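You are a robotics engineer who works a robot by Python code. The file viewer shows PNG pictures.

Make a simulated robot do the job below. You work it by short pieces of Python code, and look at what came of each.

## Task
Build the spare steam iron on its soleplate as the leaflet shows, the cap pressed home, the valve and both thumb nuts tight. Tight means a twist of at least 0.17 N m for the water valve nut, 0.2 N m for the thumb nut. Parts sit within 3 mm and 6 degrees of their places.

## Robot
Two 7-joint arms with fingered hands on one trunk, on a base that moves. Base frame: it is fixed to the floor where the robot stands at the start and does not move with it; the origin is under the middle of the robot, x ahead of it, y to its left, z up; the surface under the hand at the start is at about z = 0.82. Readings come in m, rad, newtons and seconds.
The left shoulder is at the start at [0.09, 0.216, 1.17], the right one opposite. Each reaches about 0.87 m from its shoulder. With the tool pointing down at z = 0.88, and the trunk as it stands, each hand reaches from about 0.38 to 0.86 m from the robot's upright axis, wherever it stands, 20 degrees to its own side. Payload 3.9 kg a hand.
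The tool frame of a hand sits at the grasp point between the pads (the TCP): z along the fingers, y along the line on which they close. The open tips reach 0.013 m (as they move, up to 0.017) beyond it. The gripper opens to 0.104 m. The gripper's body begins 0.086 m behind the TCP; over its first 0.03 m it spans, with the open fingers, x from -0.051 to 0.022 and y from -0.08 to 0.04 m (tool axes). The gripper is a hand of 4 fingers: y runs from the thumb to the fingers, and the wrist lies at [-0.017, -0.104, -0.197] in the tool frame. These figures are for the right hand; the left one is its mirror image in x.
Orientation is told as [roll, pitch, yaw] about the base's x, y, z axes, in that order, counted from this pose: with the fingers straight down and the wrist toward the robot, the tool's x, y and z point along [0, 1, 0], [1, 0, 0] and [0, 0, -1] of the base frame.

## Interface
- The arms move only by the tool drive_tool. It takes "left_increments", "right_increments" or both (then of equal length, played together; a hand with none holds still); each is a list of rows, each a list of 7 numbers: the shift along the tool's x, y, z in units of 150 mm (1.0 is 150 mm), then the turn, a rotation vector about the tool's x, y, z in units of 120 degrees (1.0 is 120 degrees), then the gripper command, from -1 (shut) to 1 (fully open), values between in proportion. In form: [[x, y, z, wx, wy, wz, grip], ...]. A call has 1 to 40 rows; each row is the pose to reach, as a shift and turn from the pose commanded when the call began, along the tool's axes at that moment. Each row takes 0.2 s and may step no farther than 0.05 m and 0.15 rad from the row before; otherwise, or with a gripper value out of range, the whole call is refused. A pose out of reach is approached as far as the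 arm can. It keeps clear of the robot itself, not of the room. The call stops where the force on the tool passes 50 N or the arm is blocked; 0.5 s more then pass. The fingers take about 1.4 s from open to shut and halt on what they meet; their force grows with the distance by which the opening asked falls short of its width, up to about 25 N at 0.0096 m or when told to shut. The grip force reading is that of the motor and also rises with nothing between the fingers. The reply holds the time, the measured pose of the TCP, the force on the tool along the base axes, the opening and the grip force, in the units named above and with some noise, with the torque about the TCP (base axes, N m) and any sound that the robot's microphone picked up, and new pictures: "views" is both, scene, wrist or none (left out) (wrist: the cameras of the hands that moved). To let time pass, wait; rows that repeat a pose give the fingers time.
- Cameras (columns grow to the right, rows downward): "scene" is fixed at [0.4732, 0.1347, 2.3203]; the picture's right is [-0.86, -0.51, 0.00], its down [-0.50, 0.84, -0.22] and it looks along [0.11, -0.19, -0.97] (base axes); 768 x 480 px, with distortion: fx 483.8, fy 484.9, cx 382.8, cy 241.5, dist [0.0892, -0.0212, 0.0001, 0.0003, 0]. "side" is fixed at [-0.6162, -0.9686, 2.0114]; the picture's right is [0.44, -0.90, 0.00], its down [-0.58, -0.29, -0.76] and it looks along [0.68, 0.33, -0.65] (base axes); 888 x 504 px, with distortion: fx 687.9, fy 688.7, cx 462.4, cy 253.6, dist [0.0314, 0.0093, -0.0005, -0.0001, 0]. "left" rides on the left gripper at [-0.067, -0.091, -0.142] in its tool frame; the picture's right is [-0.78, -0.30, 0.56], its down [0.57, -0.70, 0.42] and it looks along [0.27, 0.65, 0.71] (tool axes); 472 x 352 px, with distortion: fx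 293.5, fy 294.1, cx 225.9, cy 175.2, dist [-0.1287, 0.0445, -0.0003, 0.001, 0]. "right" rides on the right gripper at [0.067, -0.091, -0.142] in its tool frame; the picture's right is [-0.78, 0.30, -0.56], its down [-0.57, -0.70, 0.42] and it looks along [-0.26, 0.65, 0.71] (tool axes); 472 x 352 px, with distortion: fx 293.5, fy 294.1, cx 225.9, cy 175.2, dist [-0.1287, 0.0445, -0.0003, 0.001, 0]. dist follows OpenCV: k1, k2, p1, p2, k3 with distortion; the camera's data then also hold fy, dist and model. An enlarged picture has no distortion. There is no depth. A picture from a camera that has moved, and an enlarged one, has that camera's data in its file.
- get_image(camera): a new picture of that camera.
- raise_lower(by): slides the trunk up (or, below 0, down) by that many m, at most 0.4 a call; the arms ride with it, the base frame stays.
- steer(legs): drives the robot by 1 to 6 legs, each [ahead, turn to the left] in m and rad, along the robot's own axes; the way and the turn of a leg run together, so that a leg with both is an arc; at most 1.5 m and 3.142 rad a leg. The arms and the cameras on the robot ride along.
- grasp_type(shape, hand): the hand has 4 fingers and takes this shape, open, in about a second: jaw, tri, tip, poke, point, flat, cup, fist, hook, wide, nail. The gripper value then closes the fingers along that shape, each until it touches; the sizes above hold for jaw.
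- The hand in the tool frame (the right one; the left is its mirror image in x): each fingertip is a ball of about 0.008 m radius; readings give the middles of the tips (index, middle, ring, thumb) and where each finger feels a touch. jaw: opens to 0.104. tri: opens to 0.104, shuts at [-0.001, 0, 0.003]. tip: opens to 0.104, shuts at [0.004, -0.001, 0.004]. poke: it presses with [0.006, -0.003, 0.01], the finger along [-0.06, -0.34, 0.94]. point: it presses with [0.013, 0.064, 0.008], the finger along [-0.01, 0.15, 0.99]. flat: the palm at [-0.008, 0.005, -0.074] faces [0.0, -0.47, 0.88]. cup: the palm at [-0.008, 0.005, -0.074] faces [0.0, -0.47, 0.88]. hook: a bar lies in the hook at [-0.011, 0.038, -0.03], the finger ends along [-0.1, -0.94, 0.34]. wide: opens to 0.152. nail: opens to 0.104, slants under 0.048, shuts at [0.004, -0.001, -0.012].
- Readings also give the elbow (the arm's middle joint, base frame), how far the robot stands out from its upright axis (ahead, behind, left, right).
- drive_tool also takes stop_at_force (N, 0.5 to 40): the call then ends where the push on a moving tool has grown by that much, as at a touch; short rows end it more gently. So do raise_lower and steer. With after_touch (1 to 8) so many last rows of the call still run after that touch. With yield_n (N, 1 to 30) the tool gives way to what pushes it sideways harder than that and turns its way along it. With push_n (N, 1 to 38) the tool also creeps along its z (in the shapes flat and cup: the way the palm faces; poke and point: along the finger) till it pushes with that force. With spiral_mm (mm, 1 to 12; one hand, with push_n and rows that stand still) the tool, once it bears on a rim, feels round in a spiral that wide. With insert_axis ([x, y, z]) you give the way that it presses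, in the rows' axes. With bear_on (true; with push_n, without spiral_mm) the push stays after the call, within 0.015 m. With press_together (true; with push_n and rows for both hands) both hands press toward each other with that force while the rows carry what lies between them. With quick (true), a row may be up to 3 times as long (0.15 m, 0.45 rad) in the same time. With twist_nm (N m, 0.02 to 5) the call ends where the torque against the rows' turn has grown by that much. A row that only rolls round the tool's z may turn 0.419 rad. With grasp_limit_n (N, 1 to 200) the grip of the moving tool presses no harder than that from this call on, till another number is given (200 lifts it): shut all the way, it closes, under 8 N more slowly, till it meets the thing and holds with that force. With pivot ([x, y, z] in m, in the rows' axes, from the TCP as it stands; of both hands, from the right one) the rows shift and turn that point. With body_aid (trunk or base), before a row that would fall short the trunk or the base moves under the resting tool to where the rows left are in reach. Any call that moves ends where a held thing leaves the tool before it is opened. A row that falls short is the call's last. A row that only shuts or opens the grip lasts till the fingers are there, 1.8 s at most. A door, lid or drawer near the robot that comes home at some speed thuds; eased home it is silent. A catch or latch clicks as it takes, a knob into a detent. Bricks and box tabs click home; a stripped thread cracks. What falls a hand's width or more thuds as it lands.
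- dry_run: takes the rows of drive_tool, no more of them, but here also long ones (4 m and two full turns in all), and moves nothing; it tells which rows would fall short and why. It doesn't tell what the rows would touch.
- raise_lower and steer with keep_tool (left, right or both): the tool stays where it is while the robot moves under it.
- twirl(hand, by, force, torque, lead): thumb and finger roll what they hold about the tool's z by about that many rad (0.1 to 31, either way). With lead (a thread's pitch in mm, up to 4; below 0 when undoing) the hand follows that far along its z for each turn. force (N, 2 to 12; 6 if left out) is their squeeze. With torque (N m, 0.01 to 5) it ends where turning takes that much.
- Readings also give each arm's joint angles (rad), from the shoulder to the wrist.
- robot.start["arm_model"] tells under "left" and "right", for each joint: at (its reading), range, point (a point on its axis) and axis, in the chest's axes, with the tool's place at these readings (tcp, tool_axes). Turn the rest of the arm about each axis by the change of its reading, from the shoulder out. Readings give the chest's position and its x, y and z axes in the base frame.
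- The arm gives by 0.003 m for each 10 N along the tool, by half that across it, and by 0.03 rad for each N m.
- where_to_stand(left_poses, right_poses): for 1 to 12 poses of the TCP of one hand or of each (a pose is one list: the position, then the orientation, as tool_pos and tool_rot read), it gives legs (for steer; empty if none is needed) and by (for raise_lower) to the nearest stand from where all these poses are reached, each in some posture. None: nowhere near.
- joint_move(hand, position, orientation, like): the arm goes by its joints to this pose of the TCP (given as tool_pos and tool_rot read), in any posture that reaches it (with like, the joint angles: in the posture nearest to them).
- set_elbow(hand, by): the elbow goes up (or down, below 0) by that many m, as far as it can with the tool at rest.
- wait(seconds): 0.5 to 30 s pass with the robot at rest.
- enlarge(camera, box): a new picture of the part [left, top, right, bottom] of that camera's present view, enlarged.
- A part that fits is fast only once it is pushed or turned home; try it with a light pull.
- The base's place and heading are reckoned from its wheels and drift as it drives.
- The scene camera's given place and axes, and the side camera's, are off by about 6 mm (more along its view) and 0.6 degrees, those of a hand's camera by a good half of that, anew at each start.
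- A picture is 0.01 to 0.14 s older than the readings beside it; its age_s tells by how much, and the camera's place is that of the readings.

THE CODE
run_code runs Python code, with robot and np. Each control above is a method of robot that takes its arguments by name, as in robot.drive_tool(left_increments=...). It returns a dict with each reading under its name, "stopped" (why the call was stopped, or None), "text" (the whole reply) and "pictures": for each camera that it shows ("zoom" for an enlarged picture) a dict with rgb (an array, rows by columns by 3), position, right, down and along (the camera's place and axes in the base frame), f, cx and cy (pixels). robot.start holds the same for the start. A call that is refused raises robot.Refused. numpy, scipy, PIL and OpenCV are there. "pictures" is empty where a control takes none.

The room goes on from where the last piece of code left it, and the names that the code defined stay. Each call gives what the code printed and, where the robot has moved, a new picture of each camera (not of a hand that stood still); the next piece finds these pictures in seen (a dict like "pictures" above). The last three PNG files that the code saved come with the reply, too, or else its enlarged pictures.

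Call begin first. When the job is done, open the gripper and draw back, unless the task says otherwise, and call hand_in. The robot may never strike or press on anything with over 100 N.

Request:
begin()

```text
The code runs in /workdir/runs/start0.
time: 0.0
left_tool_pos: [0.5614, -0.0209, 1.1454]
left_tool_rot: [0.0, -0.001, -0.001]
left_ft_force: [0.2, 0.3, 0.5]
left_torque: [0.01, 0.01, -0.01]
left_grip_width: 0.1036
left_finger_force: 0.2
left_shape: jaw
left_fingertips: [[-0.0125, 0.0585, 0.0027], [0.0109, 0.0603, 0.0034], [0.035, 0.0608, -0.0003], [-0.0008, -0.0606, 0.0009]]
left_joint angles: [1.742, 0.81, -1.066, 1.534, -1.866, 1.595, -2.073]
left_elbow: [0.3464, 0.3098, 1.2625]
right_tool_pos: [0.3633, -0.4873, 1.0653]
right_tool_rot: [0.001, -0.001, -0.001]
right_ft_force: [0.6, -0.1, -0.6]
right_torque: [0.0, 0.01, -0.01]
right_grip_width: 0.1034
right_finger_force: 0.0
right_shape: jaw
right_fingertips: [[0.0117, 0.0591, 0.0027], [-0.0107, 0.0601, 0.0039], [-0.0347, 0.0596, 0.0002], [0.0, -0.0604, 0.0012]]
right_joint angles: [-0.513, 1.061, 1.056, 2.327, 1.443, -1.59, 0.204]
right_elbow: [-0.0204, -0.4821, 1.047]
trunk travel left (down, up): [-0.6, 0.34]
robot x, y, heading: [0.003, -0.0015, 0.002]
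stands out: [0.639, 0.235, 0.382, 0.546]
chest position: [-0.0002, -0.0006, 1.1469]
chest axes: [[1.0, 0.0, -0.0001], [0.0, 1.0, 0.0001], [0.0001, -0.0001, 1.0]]
at 0 s; pictures: scene, right, left, side
```

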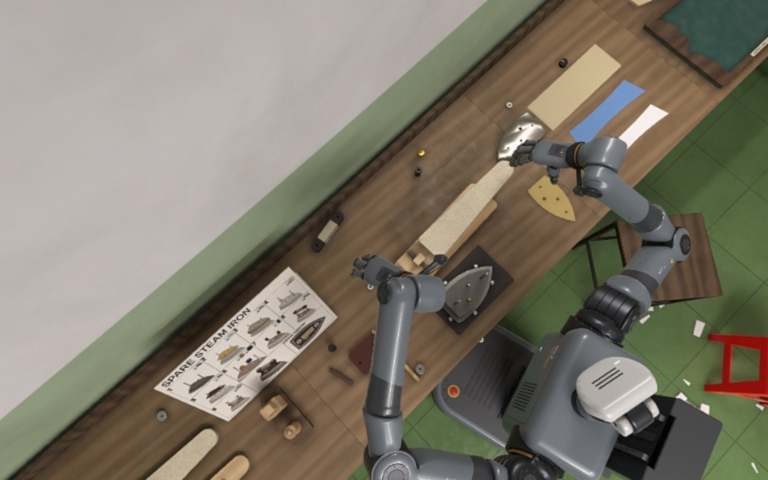

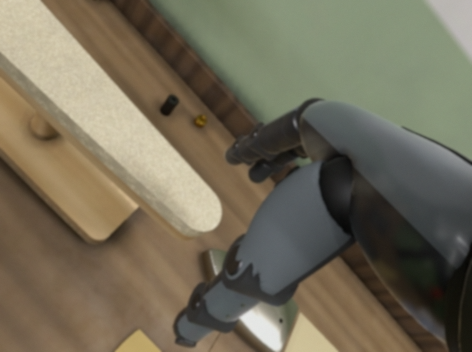

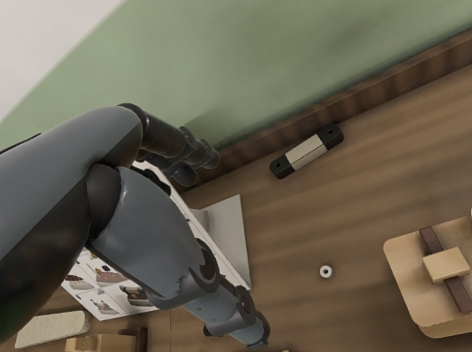

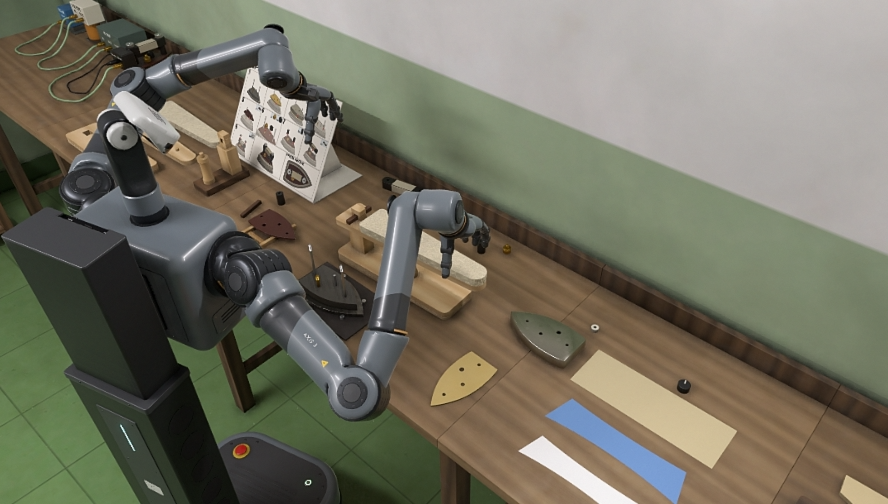

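```python
from PIL import Image
import cv2
def save(p,name):
    Image.fromarray(p['rgb'] if isinstance(p,dict) else p).save(name)
r=robot.enlarge(camera='scene',box=[150,260,345,425])
save(r['pictures']['zoom'],'a.png')
print(r['text'])
print({k:v for k,v in r['pictures']['zoom'].items() if k!='rgb'}, r['pictures']['zoom']['rgb'].shape)
r=robot.enlarge(camera='side',box=[220,55,370,210])
save(r['pictures']['zoom'],'b.png')
r=robot.enlarge(camera='scene',box=[420,230,530,345])
save(r['pictures']['zoom'],'c.png')
print(robot.start.keys())
```

```text
2.95 times; it has an f, cx and cy of its own
{'position': array([0.4732, 0.1347, 2.3203]), 'right': array([-0.8592, -0.5116,  0.    ]), 'down': array([-0.4987,  0.8377, -0.2228]), 'along': array([ 0.114 , -0.1914, -0.9749]), 'f': 1427.0, 'cx': 776.1, 'cy': -53.5, 'age_s': 0.107} (480, 768, 3)
dict_keys(['stopped', 'text', 'time', 'left_tool_pos', 'left_tool_rot', 'left_ft_force', 'left_torque', 'left_grip_width', 'left_finger_force', 'left_shape', 'left_fingertips', 'left_joint angles', 'left_elbow', 'right_tool_pos', 'right_tool_rot', 'right_ft_force', 'right_torque', 'right_grip_width', 'right_finger_force', 'right_shape', 'right_fingertips', 'right_joint angles', 'right_elbow', 'trunk travel left (down, up)', 'robot x, y, heading', 'stands out', 'chest position', 'chest axes', 'pictures', 'arm_model'])
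at 0 s; pictures: a.png, b.png, c.png
```

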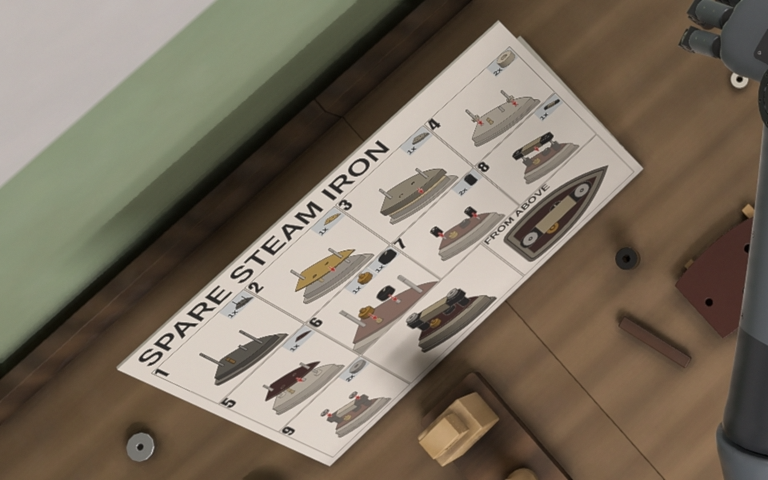

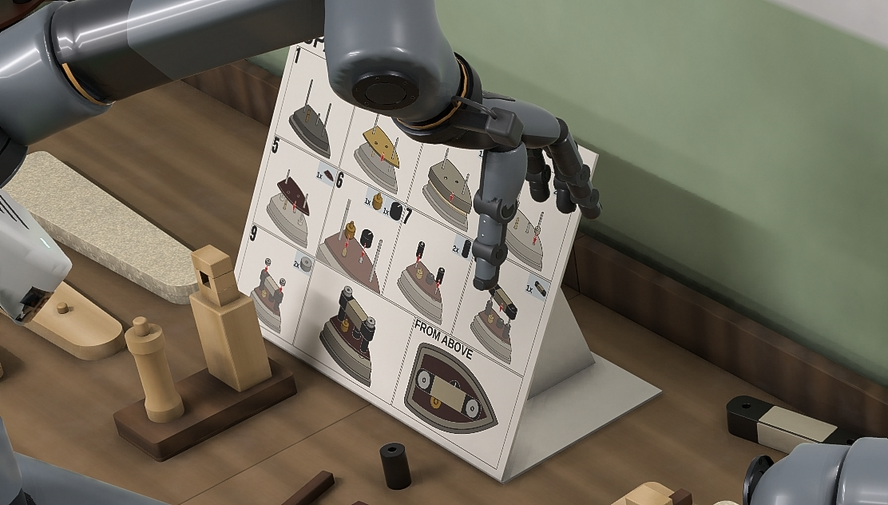

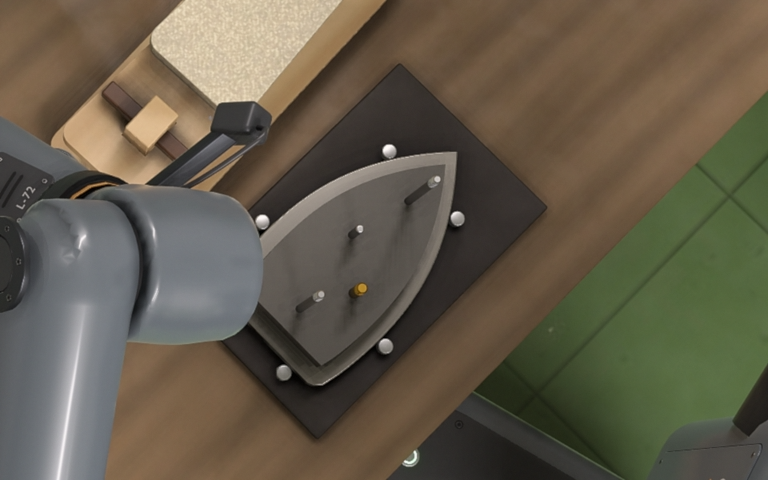

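```python
def zoom(cam,box,name=None):
    p=robot.enlarge(camera=cam,box=box)['pictures']['zoom']
    if name: save(p,name)
    return p
def proj(p,X):
    X=np.asarray(X,float)-p['position']
    z=X@p['along']; 
    return np.stack([p['cx']+p['f']*(X@p['right'])/z,p['cy']+p['f']*(X@p['down'])/z],-1)
def ray(p,u,v):
    d=p['along']+p['right']*(u-p['cx'])/p['f']+p['down']*(v-p['cy'])/p['f']
    return d/np.linalg.norm(d)
def onz(p,u,v,z):
    d=ray(p,u,v); t=(z-p['position'][2])/d[2]
    return p['position']+t*d
pz=robot.enlarge(camera='scene',box=[150,260,345,425])['pictures']['zoom']
cor=np.array([[118,369],[499,21],[643,169],[331,465]],float)
corz=[onz(pz,u,v,0.82) for u,v in cor]
print(corz)
# tile with 6x
W,H=1800,1350
out=np.zeros((H,W,3),np.float32);wt=np.zeros((H,W,1),np.float32)
for box in [[150,330,278,410],[170,350,298,430],[190,290,318,370],[215,255,343,335],[215,300,343,380]]:
    p=zoom('scene',box)
    c=proj(p,np.array(corz))
    Hm=cv2.getPerspectiveTransform(c.astype(np.float32),np.float32([[0,0],[W,0],[W,H],[0,H]]))
    w=cv2.warpPerspective(p['rgb'].astype(np.float32),Hm,(W,H),flags=cv2.INTER_CUBIC)
    m=cv2.warpPerspective(np.ones(p['rgb'].shape[:2],np.float32),Hm,(W,H))
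    m=cv2.erode((m>0.99).astype(np.float32),np.ones((15,15)))[...,None]
    out+=w*m;wt+=m
img=np.clip(out/np.maximum(wt,1e-3),0,255).astype(np.uint8)
save(img,'a.png')
```

```text
[array([0.99583676, 0.55639623, 0.82      ]), array([0.8607055 , 0.06121351, 0.82      ]), array([0.64614053, 0.11528381, 0.82      ]), array([0.75851409, 0.52197969, 0.82      ])]
at 0 s; pictures: a.png
```

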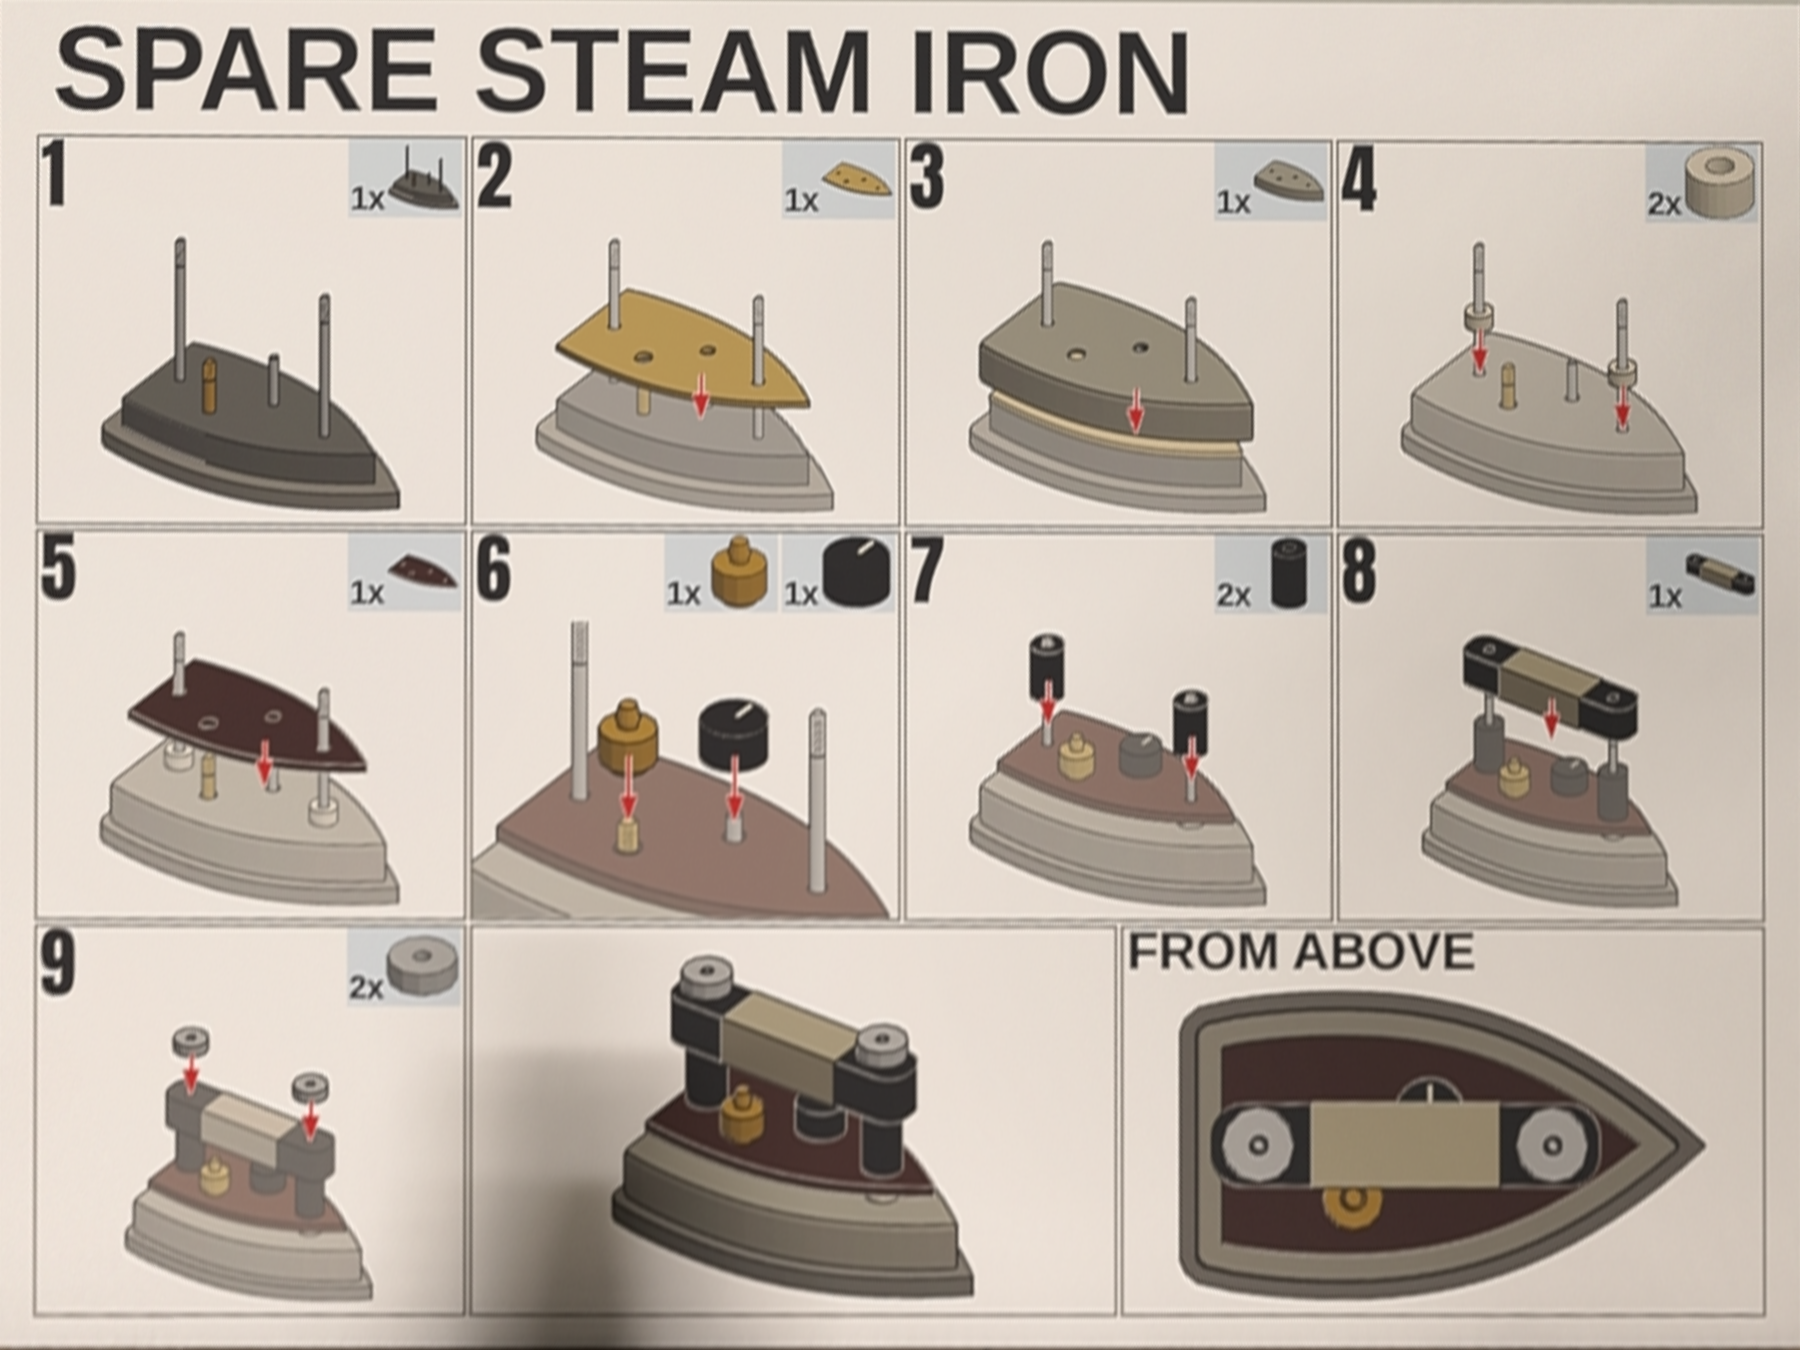

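```python
p=zoom('scene',[480,40,640,230],'a.png')
p=zoom('scene',[300,130,480,310],'b.png')
p=zoom('scene',[290,290,460,410],'c.png')
```

```text
at 0 s; pictures: a.png, b.png, c.png
```

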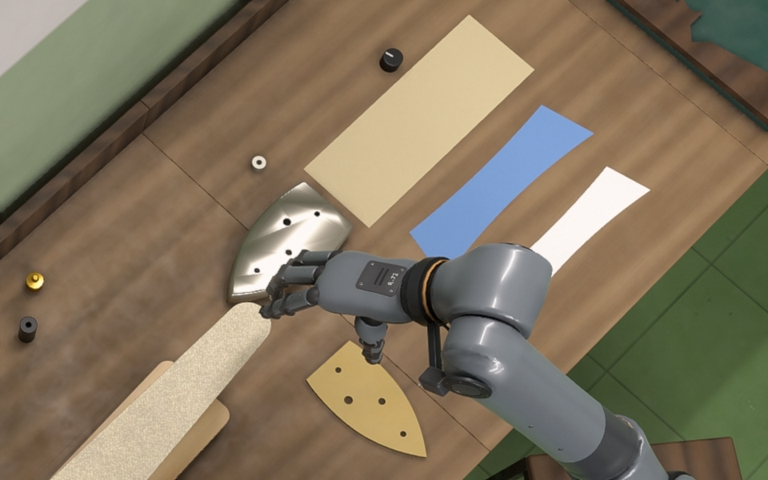

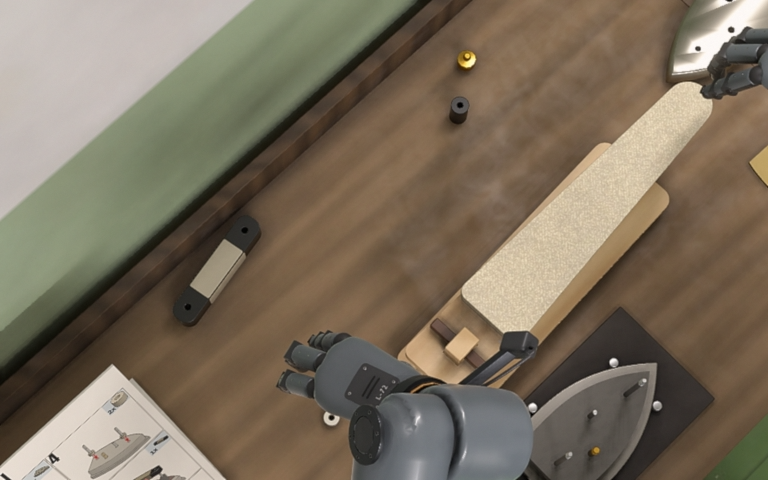

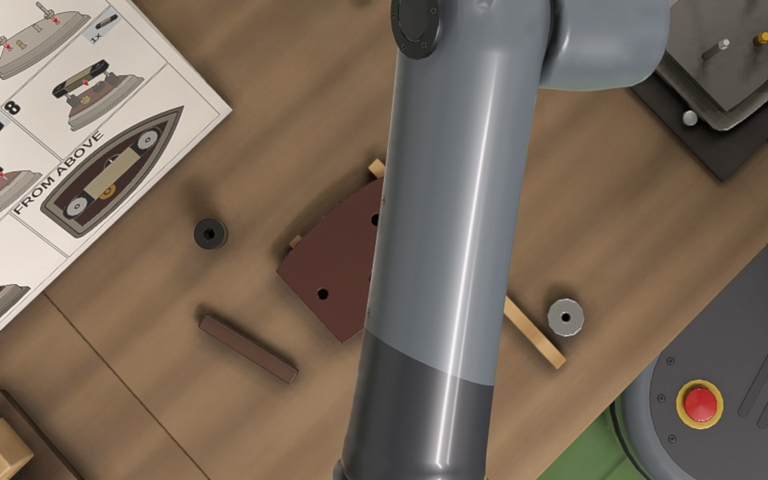

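```python
p=zoom('side',[230,180,400,340],'a.png')
p=zoom('side',[420,290,720,430],'b.png')
p=zoom('side',[330,160,540,320],'c.png')
print(robot.start['arm_model'])
```

```text
{'left': {'at': [1.74219, 0.80983, -1.0664, 1.53484, -1.86523, 1.59523, -2.07258], 'range': [[-1.15192, 2.96706], [-0.40143, 2.56563], [-2.56563, 2.56563], [0.03491, 2.51327], [-2.86234, 2.86234], [-2.00713, 2.00713], [-3.00197, 3.00197]], 'point': [[0.0698, 0.1537, 0.0001], [0.0901, 0.2161, 0.023], [0.1647, 0.2527, 0.0479], [0.3489, 0.3116, 0.1148], [0.4144, 0.2296, 0.1567], [0.4569, -0.0032, 0.1958], [0.49, -0.0032, 0.1519]], 'axis': [[0.0, -0.9554, -0.2954], [-0.1706, -0.2911, 0.9414], [-0.86, -0.4223, -0.2864], [0.3818, -0.1601, -0.9103], [-0.3693, 0.8764, -0.309], [0.7, 0.481, 0.5278], [-0.6021, 0.0, 0.7984]], 'slides': [False, False, False, False, False, False, False], 'tcp': [0.5614, -0.02, -0.0007], 'tool_axes': [[0.0, 1.0, 0.0], [1.0, 0.0, 0.0003], [0.0003, 0.0, -1.0]]}, 'right': {'at': [-0.51243, 1.06046, 1.05505, 2.3267, 1.44391, -1.59017, 0.20333], 'range': [[-1.15192, 2.96706], [-0.40143, 2.56563], [-2.56563, 2.56563], [0.03491, 2.51327], [-2.86234, 2.86234], [-2.00713, 2.00713], [-3.00197, 3.00197]], 'point': [[0.0698, -0.1534, 0.0001], [0.0598, -0.2221, 0.0026], [0.029, -0.2954, -0.032], [-0.0214, -0.482, -0.0993], [0.0697, -0.4889, -0.0327], [0.2582, -0.5023, 0.115], [0.2913, -0.5024, 0.071]], 'axis': [[0.0, -0.9553, 0.2957], [-0.8716, 0.1449, 0.4682], [-0.3551, -0.8452, -0.3995], [-0.5917, -0.1276, 0.796], [0.7702, 0.202, 0.6049], [0.1612, -0.9794, 0.1217], [0.602, -0.0002, -0.7985]], 'slides': [False, False, False, False, False, False, False], 'tcp': [0.3626, -0.4856, -0.0816], 'tool_axes': [[0.0, 1.0, -0.0002], [1.0, 0.0, 0.0002], [0.0002, -0.0002, -1.0]]}}
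at 0 s; pictures: a.png, b.png, c.png
```

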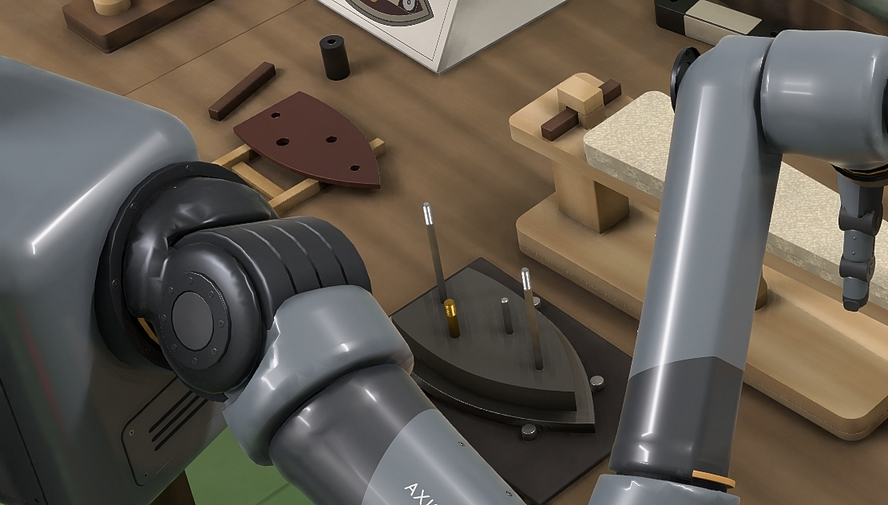

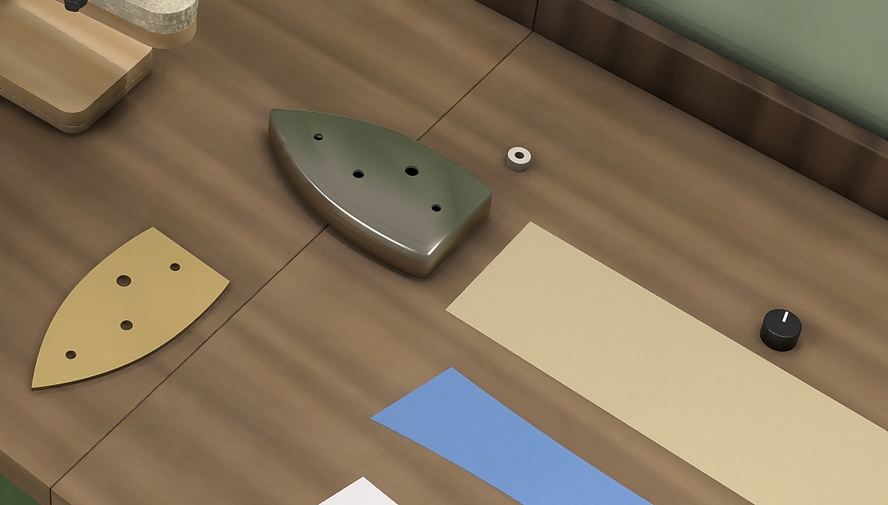

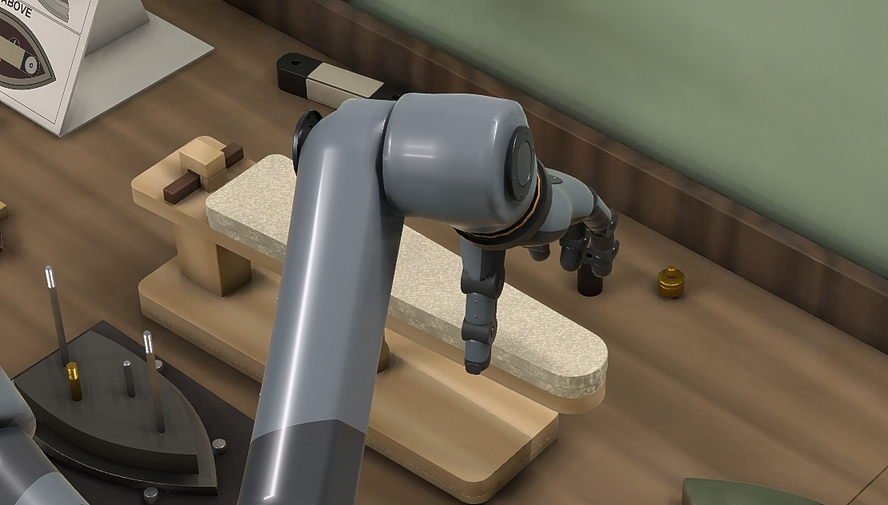

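```python
def ortho(p,x0,x1,y0,y1,z,res,dist=None):
    # image: up=+x, right=-y
    xs=np.arange(x1,x0,-res); ys=np.arange(y1,y0,-res)
    X,Y=np.meshgrid(xs,ys,indexing='ij')
    P=np.stack([X,Y,np.full_like(X,z)],-1)
    uv=projd(p,P)
    return cv2.remap(p['rgb'],uv[...,0].astype(np.float32),uv[...,1].astype(np.float32),cv2.INTER_CUBIC)
def projd(p,X):
    X=np.asarray(X,float)-p['position']
    z=X@p['along']; x=(X@p['right'])/z; y=(X@p['down'])/z
    if p.get('dist') is not None:
        k1,k2,p1,p2,k3=p['dist']; r2=x*x+y*y
        rad=1+k1*r2+k2*r2**2+k3*r2**3
        x,y=x*rad+2*p1*x*y+p2*(r2+2*x*x), y*rad+p1*(r2+2*y*y)+2*p2*x*y
    return np.stack([p['cx']+p['f']*x,p['cy']+p.get('fy',p['f'])*y],-1)
def grid(img,x1,y1,res,step):
    img=img.copy();H,W=img.shape[:2]
    for x in np.arange(np.floor(x1/step)*step,x1-H*res,-step):
        v=int(round((x1-x)/res)); cv2.line(img,(0,v),(W,v),(0,255,255),1); cv2.putText(img,'%.2f'%x,(2,v-2),0,0.4,(255,255,0),1)
    for y in np.arange(np.floor(y1/step)*step,y1-W*res,-step):
        u=int(round((y1-y)/res)); cv2.line(img,(u,0),(u,H),(0,255,255),1); cv2.putText(img,'%.2f'%y,(u+2,10),0,0.4,(255,255,0),1)
    return img
p=robot.start['pictures']['scene']
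print({k:v for k,v in p.items() if k!='rgb'})
o=ortho(p,-0.3,1.2,-1.2,0.9,0.82,0.0013)
save(grid(o,1.2,0.9,0.0013,0.1),'a.png')
```

```text
{'position': array([0.4732, 0.1347, 2.3203]), 'right': array([-0.8592, -0.5116,  0.    ]), 'down': array([-0.4987,  0.8377, -0.2228]), 'along': array([ 0.114 , -0.1914, -0.9749]), 'f': 483.8, 'cx': 382.8, 'cy': 241.5, 'fy': 484.9, 'dist': array([ 0.0892, -0.0212,  0.0001,  0.0003,  0.    ]), 'model': 'radial', 'age_s': 0.107}
at 0 s; pictures: a.png
```

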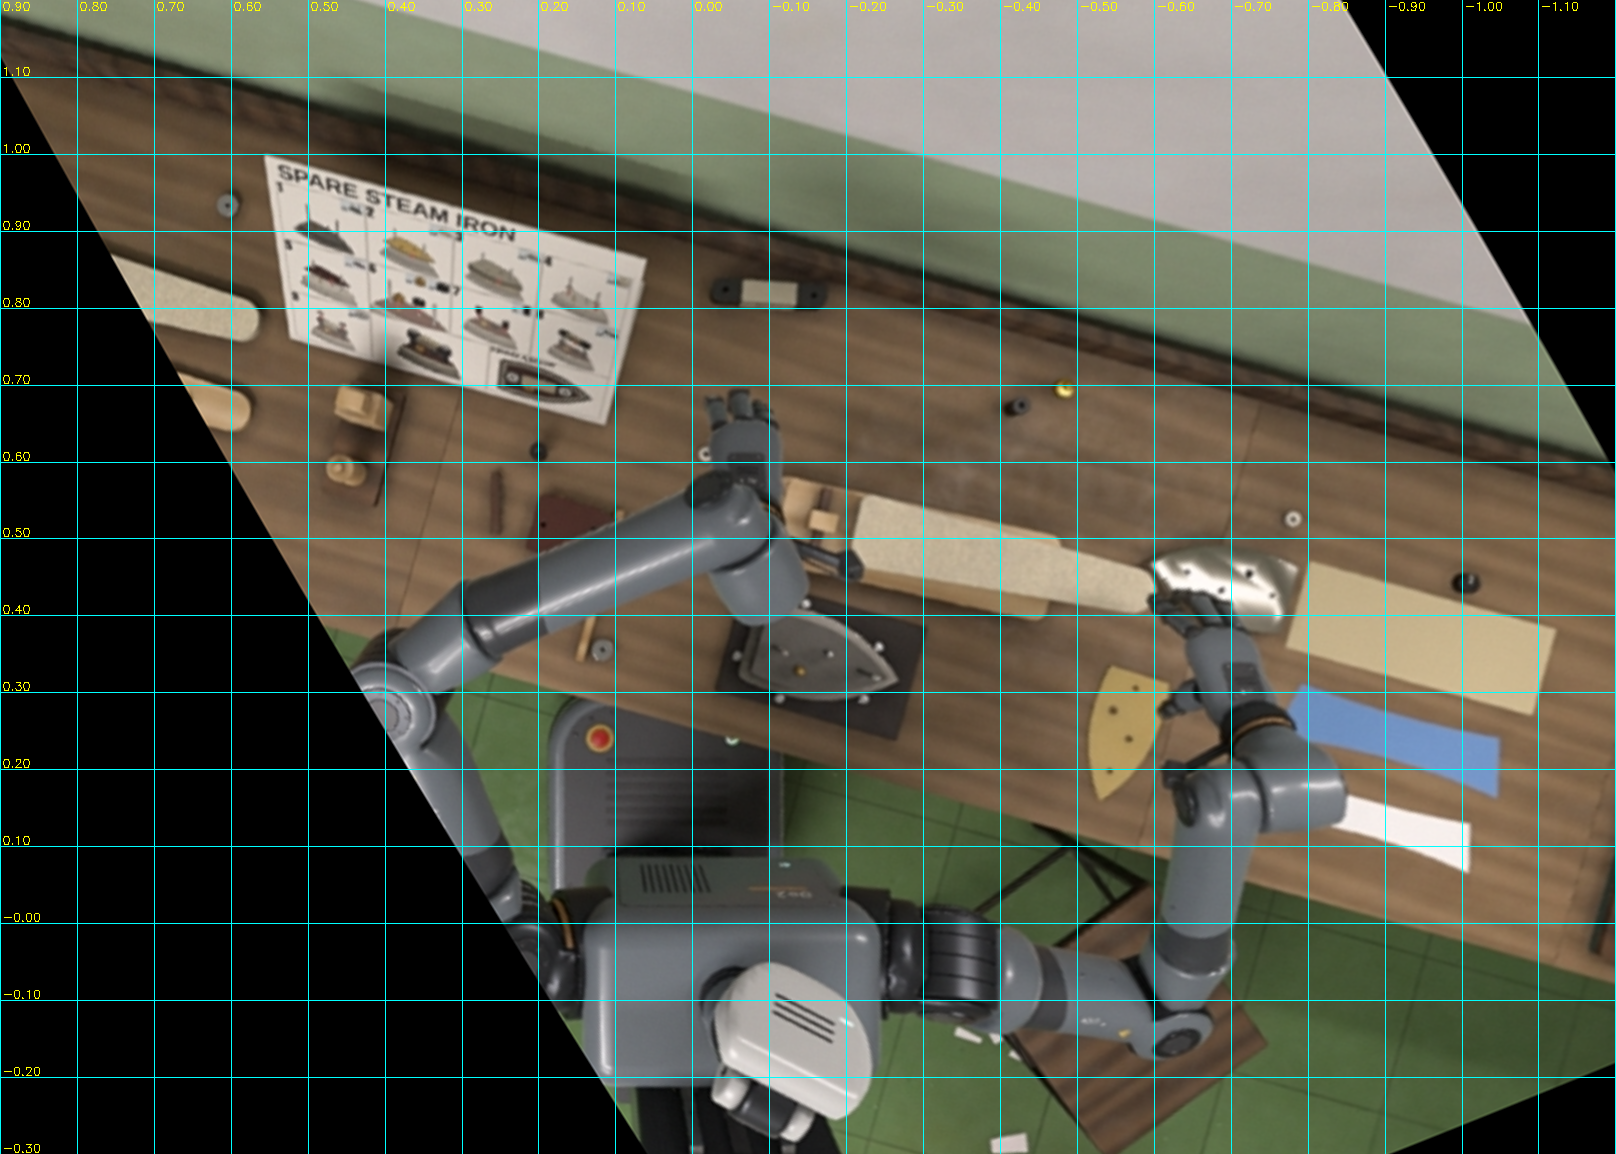

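```python
from scipy.spatial.transform import Rotation as Rot
import time, json
np.set_printoptions(precision=4,suppress=True,linewidth=150)
R0=np.array([[0,1,0],[1,0,0],[0,0,-1]],float).T
def rpy2R(r): return Rot.from_euler('xyz',r).as_matrix()@R0
def R2rpy(R): return Rot.from_matrix(R@R0.T).as_euler('xyz')
def Ryaw(deg,roll=0,pitch=0): return rpy2R(np.radians([roll,pitch,deg]))
S={}
def upd(r):
    S.update({k:v for k,v in r.items() if k!='pictures'}); return r
upd(robot.start)
def pose(h): return np.array(S[h+'_tool_pos'],float), rpy2R(S[h+'_tool_rot'])
GR={'left':1.0,'right':1.0}
def st(h):
    print(h,'pos',np.array(S[h+'_tool_pos']),'rpy',np.degrees(S[h+'_tool_rot']).round(2),'F',S[h+'_ft_force'],'T',S[h+'_torque'],'w',S[h+'_grip_width'],'gf',S[h+'_finger_force'],'stop',S.get('stopped'))
L=[]
for i in range(8):
    r=upd(robot.wait(seconds=0.5)); L.append(list(r['right_tool_pos'])+list(r['right_tool_rot'])+list(r['right_ft_force'])+list(r['right_torque']))
L=np.array(L);print(L.mean(0),L.std(0))
print(r['text'])
A=zoom('scene',[410,250,538,330],'a.png')
B=zoom('side',[260,235,408,319],'b.png')
print(A['f'],B['f'])
```

```text
[ 0.3632 -0.4873  1.0653  0.001  -0.001  -0.001  -0.0875 -0.075  -0.275  -0.     -0.0138 -0.0037] [0.     0.     0.     0.     0.     0.     0.5134 0.471  0.4206 0.0187 0.0218 0.0141]
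time: 4.1
left_tool_pos: [0.5614, -0.0209, 1.1455]
left_tool_rot: [0.0, -0.001, -0.001]
left_ft_force: [0.3, -0.1, 0.0]
left_mean force: [0.3, -0.06, -0.19]
left_torque: [-0.04, 0.0, -0.01]
left_grip_width: 0.1036
left_finger_force: 0.1
left_shape: jaw
left_fingertips: [[-0.0125, 0.0585, 0.0027], [0.0109, 0.0603, 0.0034], [0.035, 0.0608, -0.0003], [-0.0008, -0.0606, 0.0009]]
left_joint angles: [1.742, 0.81, -1.066, 1.534, -1.866, 1.595, -2.073]
left_elbow: [0.3464, 0.3098, 1.2625]
right_tool_pos: [0.3632, -0.4873, 1.0653]
right_tool_rot: [0.001, -0.001, -0.001]
right_ft_force: [-0.3, -0.3, 0.1]
right_mean force: [0.28, -0.1, 0.04]
right_torque: [-0.02, -0.01, 0.01]
right_grip_width: 0.1034
right_finger_force: 0.0
right_shape: jaw
right_fingertips: [[0.0117, 0.0591, 0.0027], [-0.0107, 0.0601, 0.0039], [-0.0347, 0.0596, 0.0002], [0.0, -0.0604, 0.0012]]
right_joint angles: [-0.513, 1.061, 1.056, 2.327, 1.443, -1.59, 0.204]
right_elbow: [-0.0204, -0.4821, 1.047]
trunk travel left (down, up): [-0.6, 0.34]
robot x, y, heading: [0.003, -0.0015, 0.002]
stands out: [0.639, 0.235, 0.382, 0.546]
chest position: [-0.0003, -0.0006, 1.1469]
chest axes: [[1.0, 0.0, -0.0001], [0.0, 1.0, 0.0001], [0.0001, -0.0001, 1.0]]
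2918.2 4142.8
at 4 s; pictures: scene, side, a.png, b.png
```

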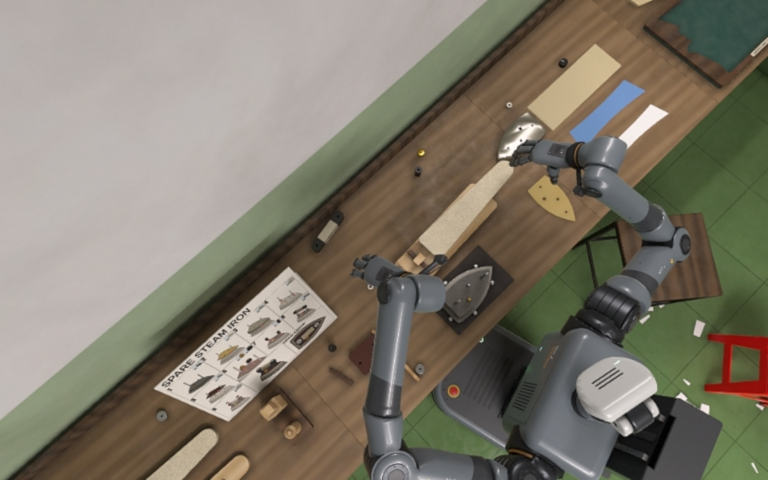

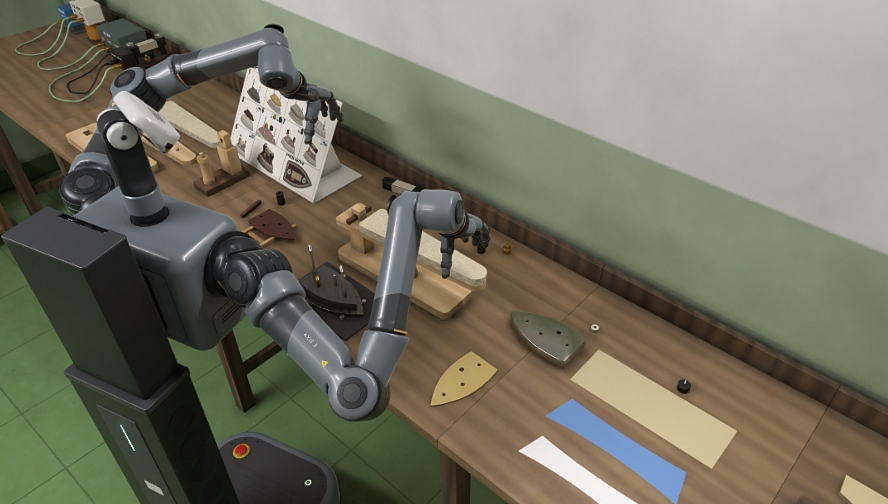

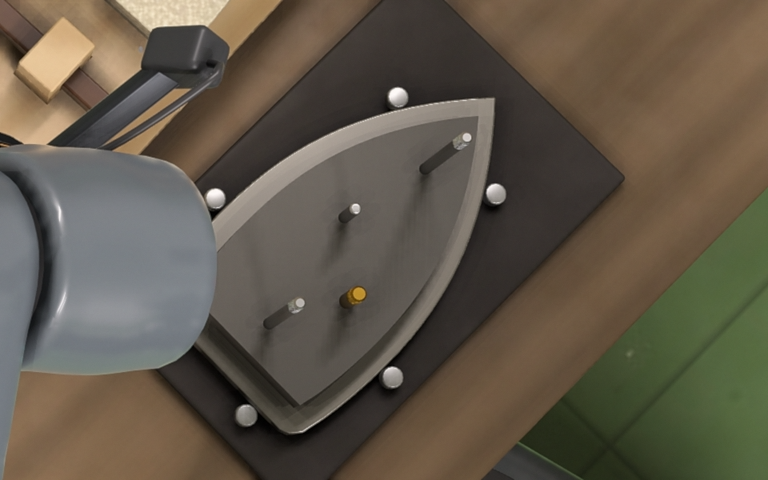

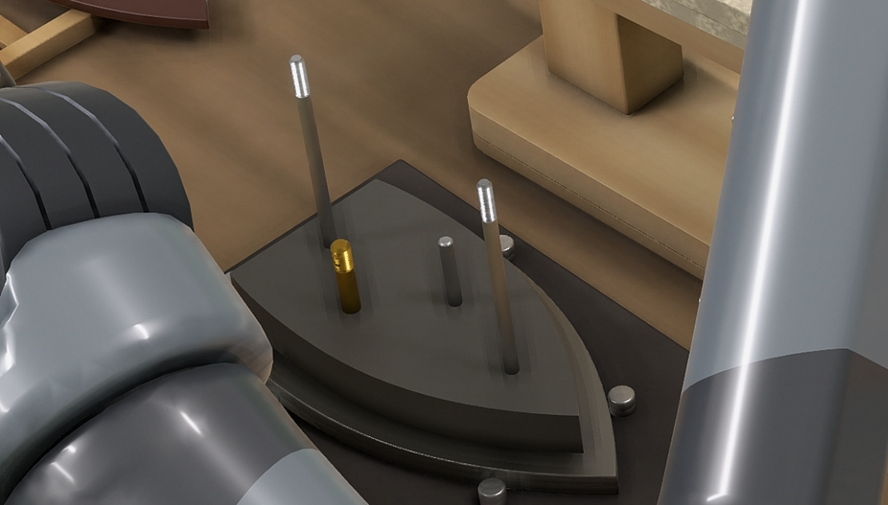

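```python
def tri(obs):
    M=np.zeros((3,3));b=np.zeros(3)
    for p,(u,v) in obs:
        d=ray(p,u,v);Q=np.eye(3)-np.outer(d,d);M+=Q;b+=Q@p['position']
    X=np.linalg.solve(M,b)
    res=[np.linalg.norm(np.cross(ray(p,*uv),X-p['position'])) for p,uv in obs]
    return X,np.array(res)
for n,a,b in [('rear top',(299,303),(296,58)),('front top',(466.5,137.5),(484,182.5)),('valve top',(359,294),(340,243)),('pin top',(355.5,209),(446,241)),('rear base',(269,323),(328,245)),('front base',(426,170),(512,370)),('valve base',(347,302),(351,309)),('pin base',(344,218),(455,302)),('nose top',(478,116),(579,416)),('nose sole',(494,98),(617,477)),('jig pin',(398,97),(621,395))]:
    print(n,*tri([(A,a),(B,b)]))
A2=zoom('scene',[490,160,618,240],'a.png')
B2=zoom('side',[390,335,538,419],'b.png')
```

```text
rear top [ 0.358  -0.0923  0.9639] [0.0056 0.0056]
front top [ 0.328  -0.2006  0.9642] [0.0054 0.0054]
valve top [ 0.33   -0.1221  0.8998] [0.0054 0.0054]
pin top [ 0.3512 -0.1581  0.8981] [0.0054 0.0054]
rear base [ 0.3573 -0.0923  0.8647] [0.0064 0.0064]
front base [ 0.3275 -0.2005  0.8652] [0.0052 0.0052]
valve base [ 0.3296 -0.122   0.864 ] [0.0055 0.0055]
pin base [ 0.351  -0.158   0.8649] [0.0056 0.0056]
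nose top [ 0.3179 -0.2382  0.8646] [0.0054 0.0054]
nose sole [ 0.313  -0.2563  0.8431] [0.0052 0.0052]
jig pin [ 0.3551 -0.2318  0.8408] [0.0057 0.0057]
at 4 s; pictures: a.png, b.png
```

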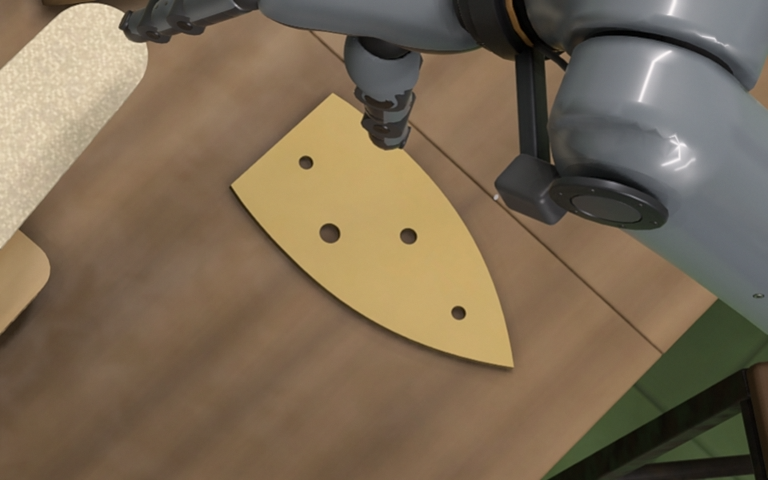

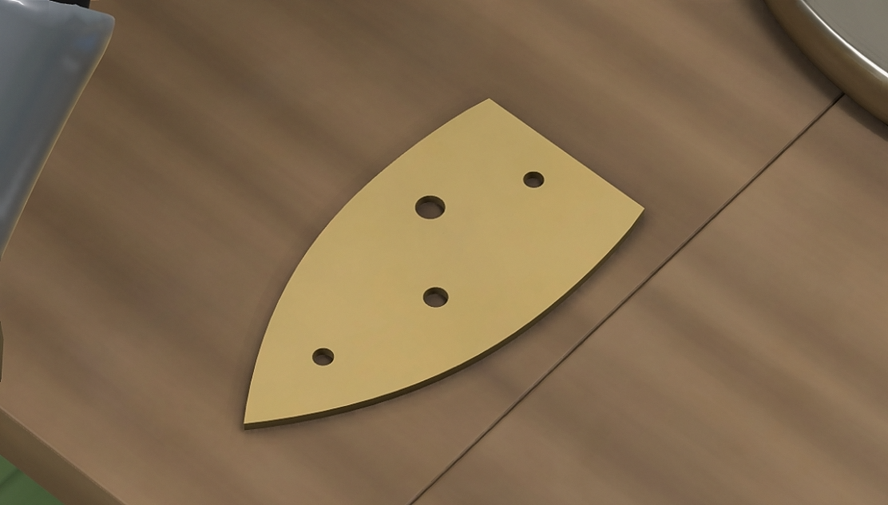

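```python
G={}
for n,a,b in [('rear',(306,162.5),(533.5,179.5)),('valve',(329.5,233),(430,207)),('pin',(408.5,236),(435.5,297)),('front',(458.5,313),(323,357)),('nose',(513.5,366.5),(244,424)),('c1',(231,185),(489,98)),('c2',(333,93.5),(644,208))]:
    G[n]=tri([(A2,a),(B2,b)])[0];print(n,*tri([(A2,a),(B2,b)]))
print('thick',(onz(B2,244,424,0.824),),430-424, np.linalg.norm(G['nose']-B2['position'])/B2['f'])
o=ortho(A2,0.14,0.36,-0.66,-0.46,G['rear'][2],0.00025)
save(grid(o,0.36,-0.46,0.00025,0.02),'a.png')
def grip(h,g,n=1,**kw):
    GR[h]=g
    return upd(robot.drive_tool(**{h+'_increments':[[0,0,0,0,0,0,g]]*n},**kw))
for sh in ['nail']:
    r=upd(robot.grasp_type(shape=sh,hand='right'))
    for g in [1,0.8,0.6,0.4,0.2,0,-0.2,-0.4,-0.6,-0.8,-1]:
        grip('right',g)
        print(sh,g,S['right_grip_width'],S['right_fingertips'],S['right_finger_force'])
zoom('right',[0,0,472,352],'b.png')
```

```text
rear [ 0.3024 -0.5646  0.8328] [0.0052 0.0052]
valve [ 0.2739 -0.5359  0.8326] [0.0052 0.0052]
pin [ 0.2372 -0.556   0.8326] [0.005 0.005]
front [ 0.1957 -0.5317  0.8321] [0.0048 0.0048]
nose [ 0.1578 -0.5202  0.8319] [0.0048 0.0048]
c1 [ 0.331  -0.5328  0.833 ] [0.0053 0.0053]
c2 [ 0.3077 -0.6068  0.8332] [0.0051 0.0051]
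thick (array([ 0.1591, -0.5141,  0.824 ]),) 6 0.0003584540483434836
nail 1 0.0982 [[0.0115, 0.0584, 0.0032], [-0.0114, -0.0031, -0.0461], [-0.0299, -0.007, -0.0543], [0.0, -0.0604, 0.0012]] 0.0
nail 0.8 0.0935 [[0.0113, 0.0514, 0.0054], [-0.0114, -0.0031, -0.0461], [-0.0299, -0.007, -0.0543], [0.0004, -0.0564, 0.0024]] 0.0
nail 0.6 0.083 [[0.0105, 0.0481, 0.0041], [-0.0114, -0.0031, -0.0461], [-0.0299, -0.007, -0.0543], [0.0008, -0.0495, 0.0035]] 0.1
nail 0.4 0.0734 [[0.01, 0.0407, 0.0044], [-0.0113, -0.003, -0.0475], [-0.0299, -0.007, -0.0543], [-0.0002, -0.0423, 0.004]] 0.0
nail 0.2 0.0657 [[0.0089, 0.0266, -0.0018], [-0.0114, -0.0031, -0.0503], [-0.0307, -0.0073, -0.0603], [0.0008, -0.0285, -0.0012]] 8.5
nail 0 0.0449 [[0.0094, 0.0268, -0.0099], [-0.0109, -0.0036, -0.0487], [-0.0295, -0.0073, -0.0572], [0.001, -0.0304, -0.0082]] 0.0
nail -0.2 0.0412 [[0.0108, 0.0267, -0.0111], [-0.0108, -0.0033, -0.0461], [-0.0301, -0.0072, -0.0542], [0.0012, -0.0277, -0.0124]] 0.1
nail -0.4 0.0304 [[0.0093, 0.0207, -0.0126], [-0.0109, -0.0043, -0.0459], [-0.0297, -0.007, -0.0548], [0.0018, -0.0232, -0.0132]] 0.1
nail -0.6 0.0199 [[0.0086, 0.0156, -0.0116], [-0.0118, -0.0029, -0.0451], [-0.0301, -0.0073, -0.0539], [-0.0008, -0.0188, -0.0132]] 0.1
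nail -0.8 0.0097 [[0.0081, 0.0122, -0.0118], [-0.0114, -0.0041, -0.0462], [-0.0301, -0.0073, -0.0539], [0.0014, -0.0144, -0.0129]] 0.1
nail -1 0.0002 [[0.0074, 0.0039, -0.0122], [-0.0113, -0.003, -0.0475], [-0.03, -0.0074, -0.0553], [0.0002, -0.0063, -0.0141]] 25.0
at 16 s; pictures: scene, right, side, a.png, b.png
```

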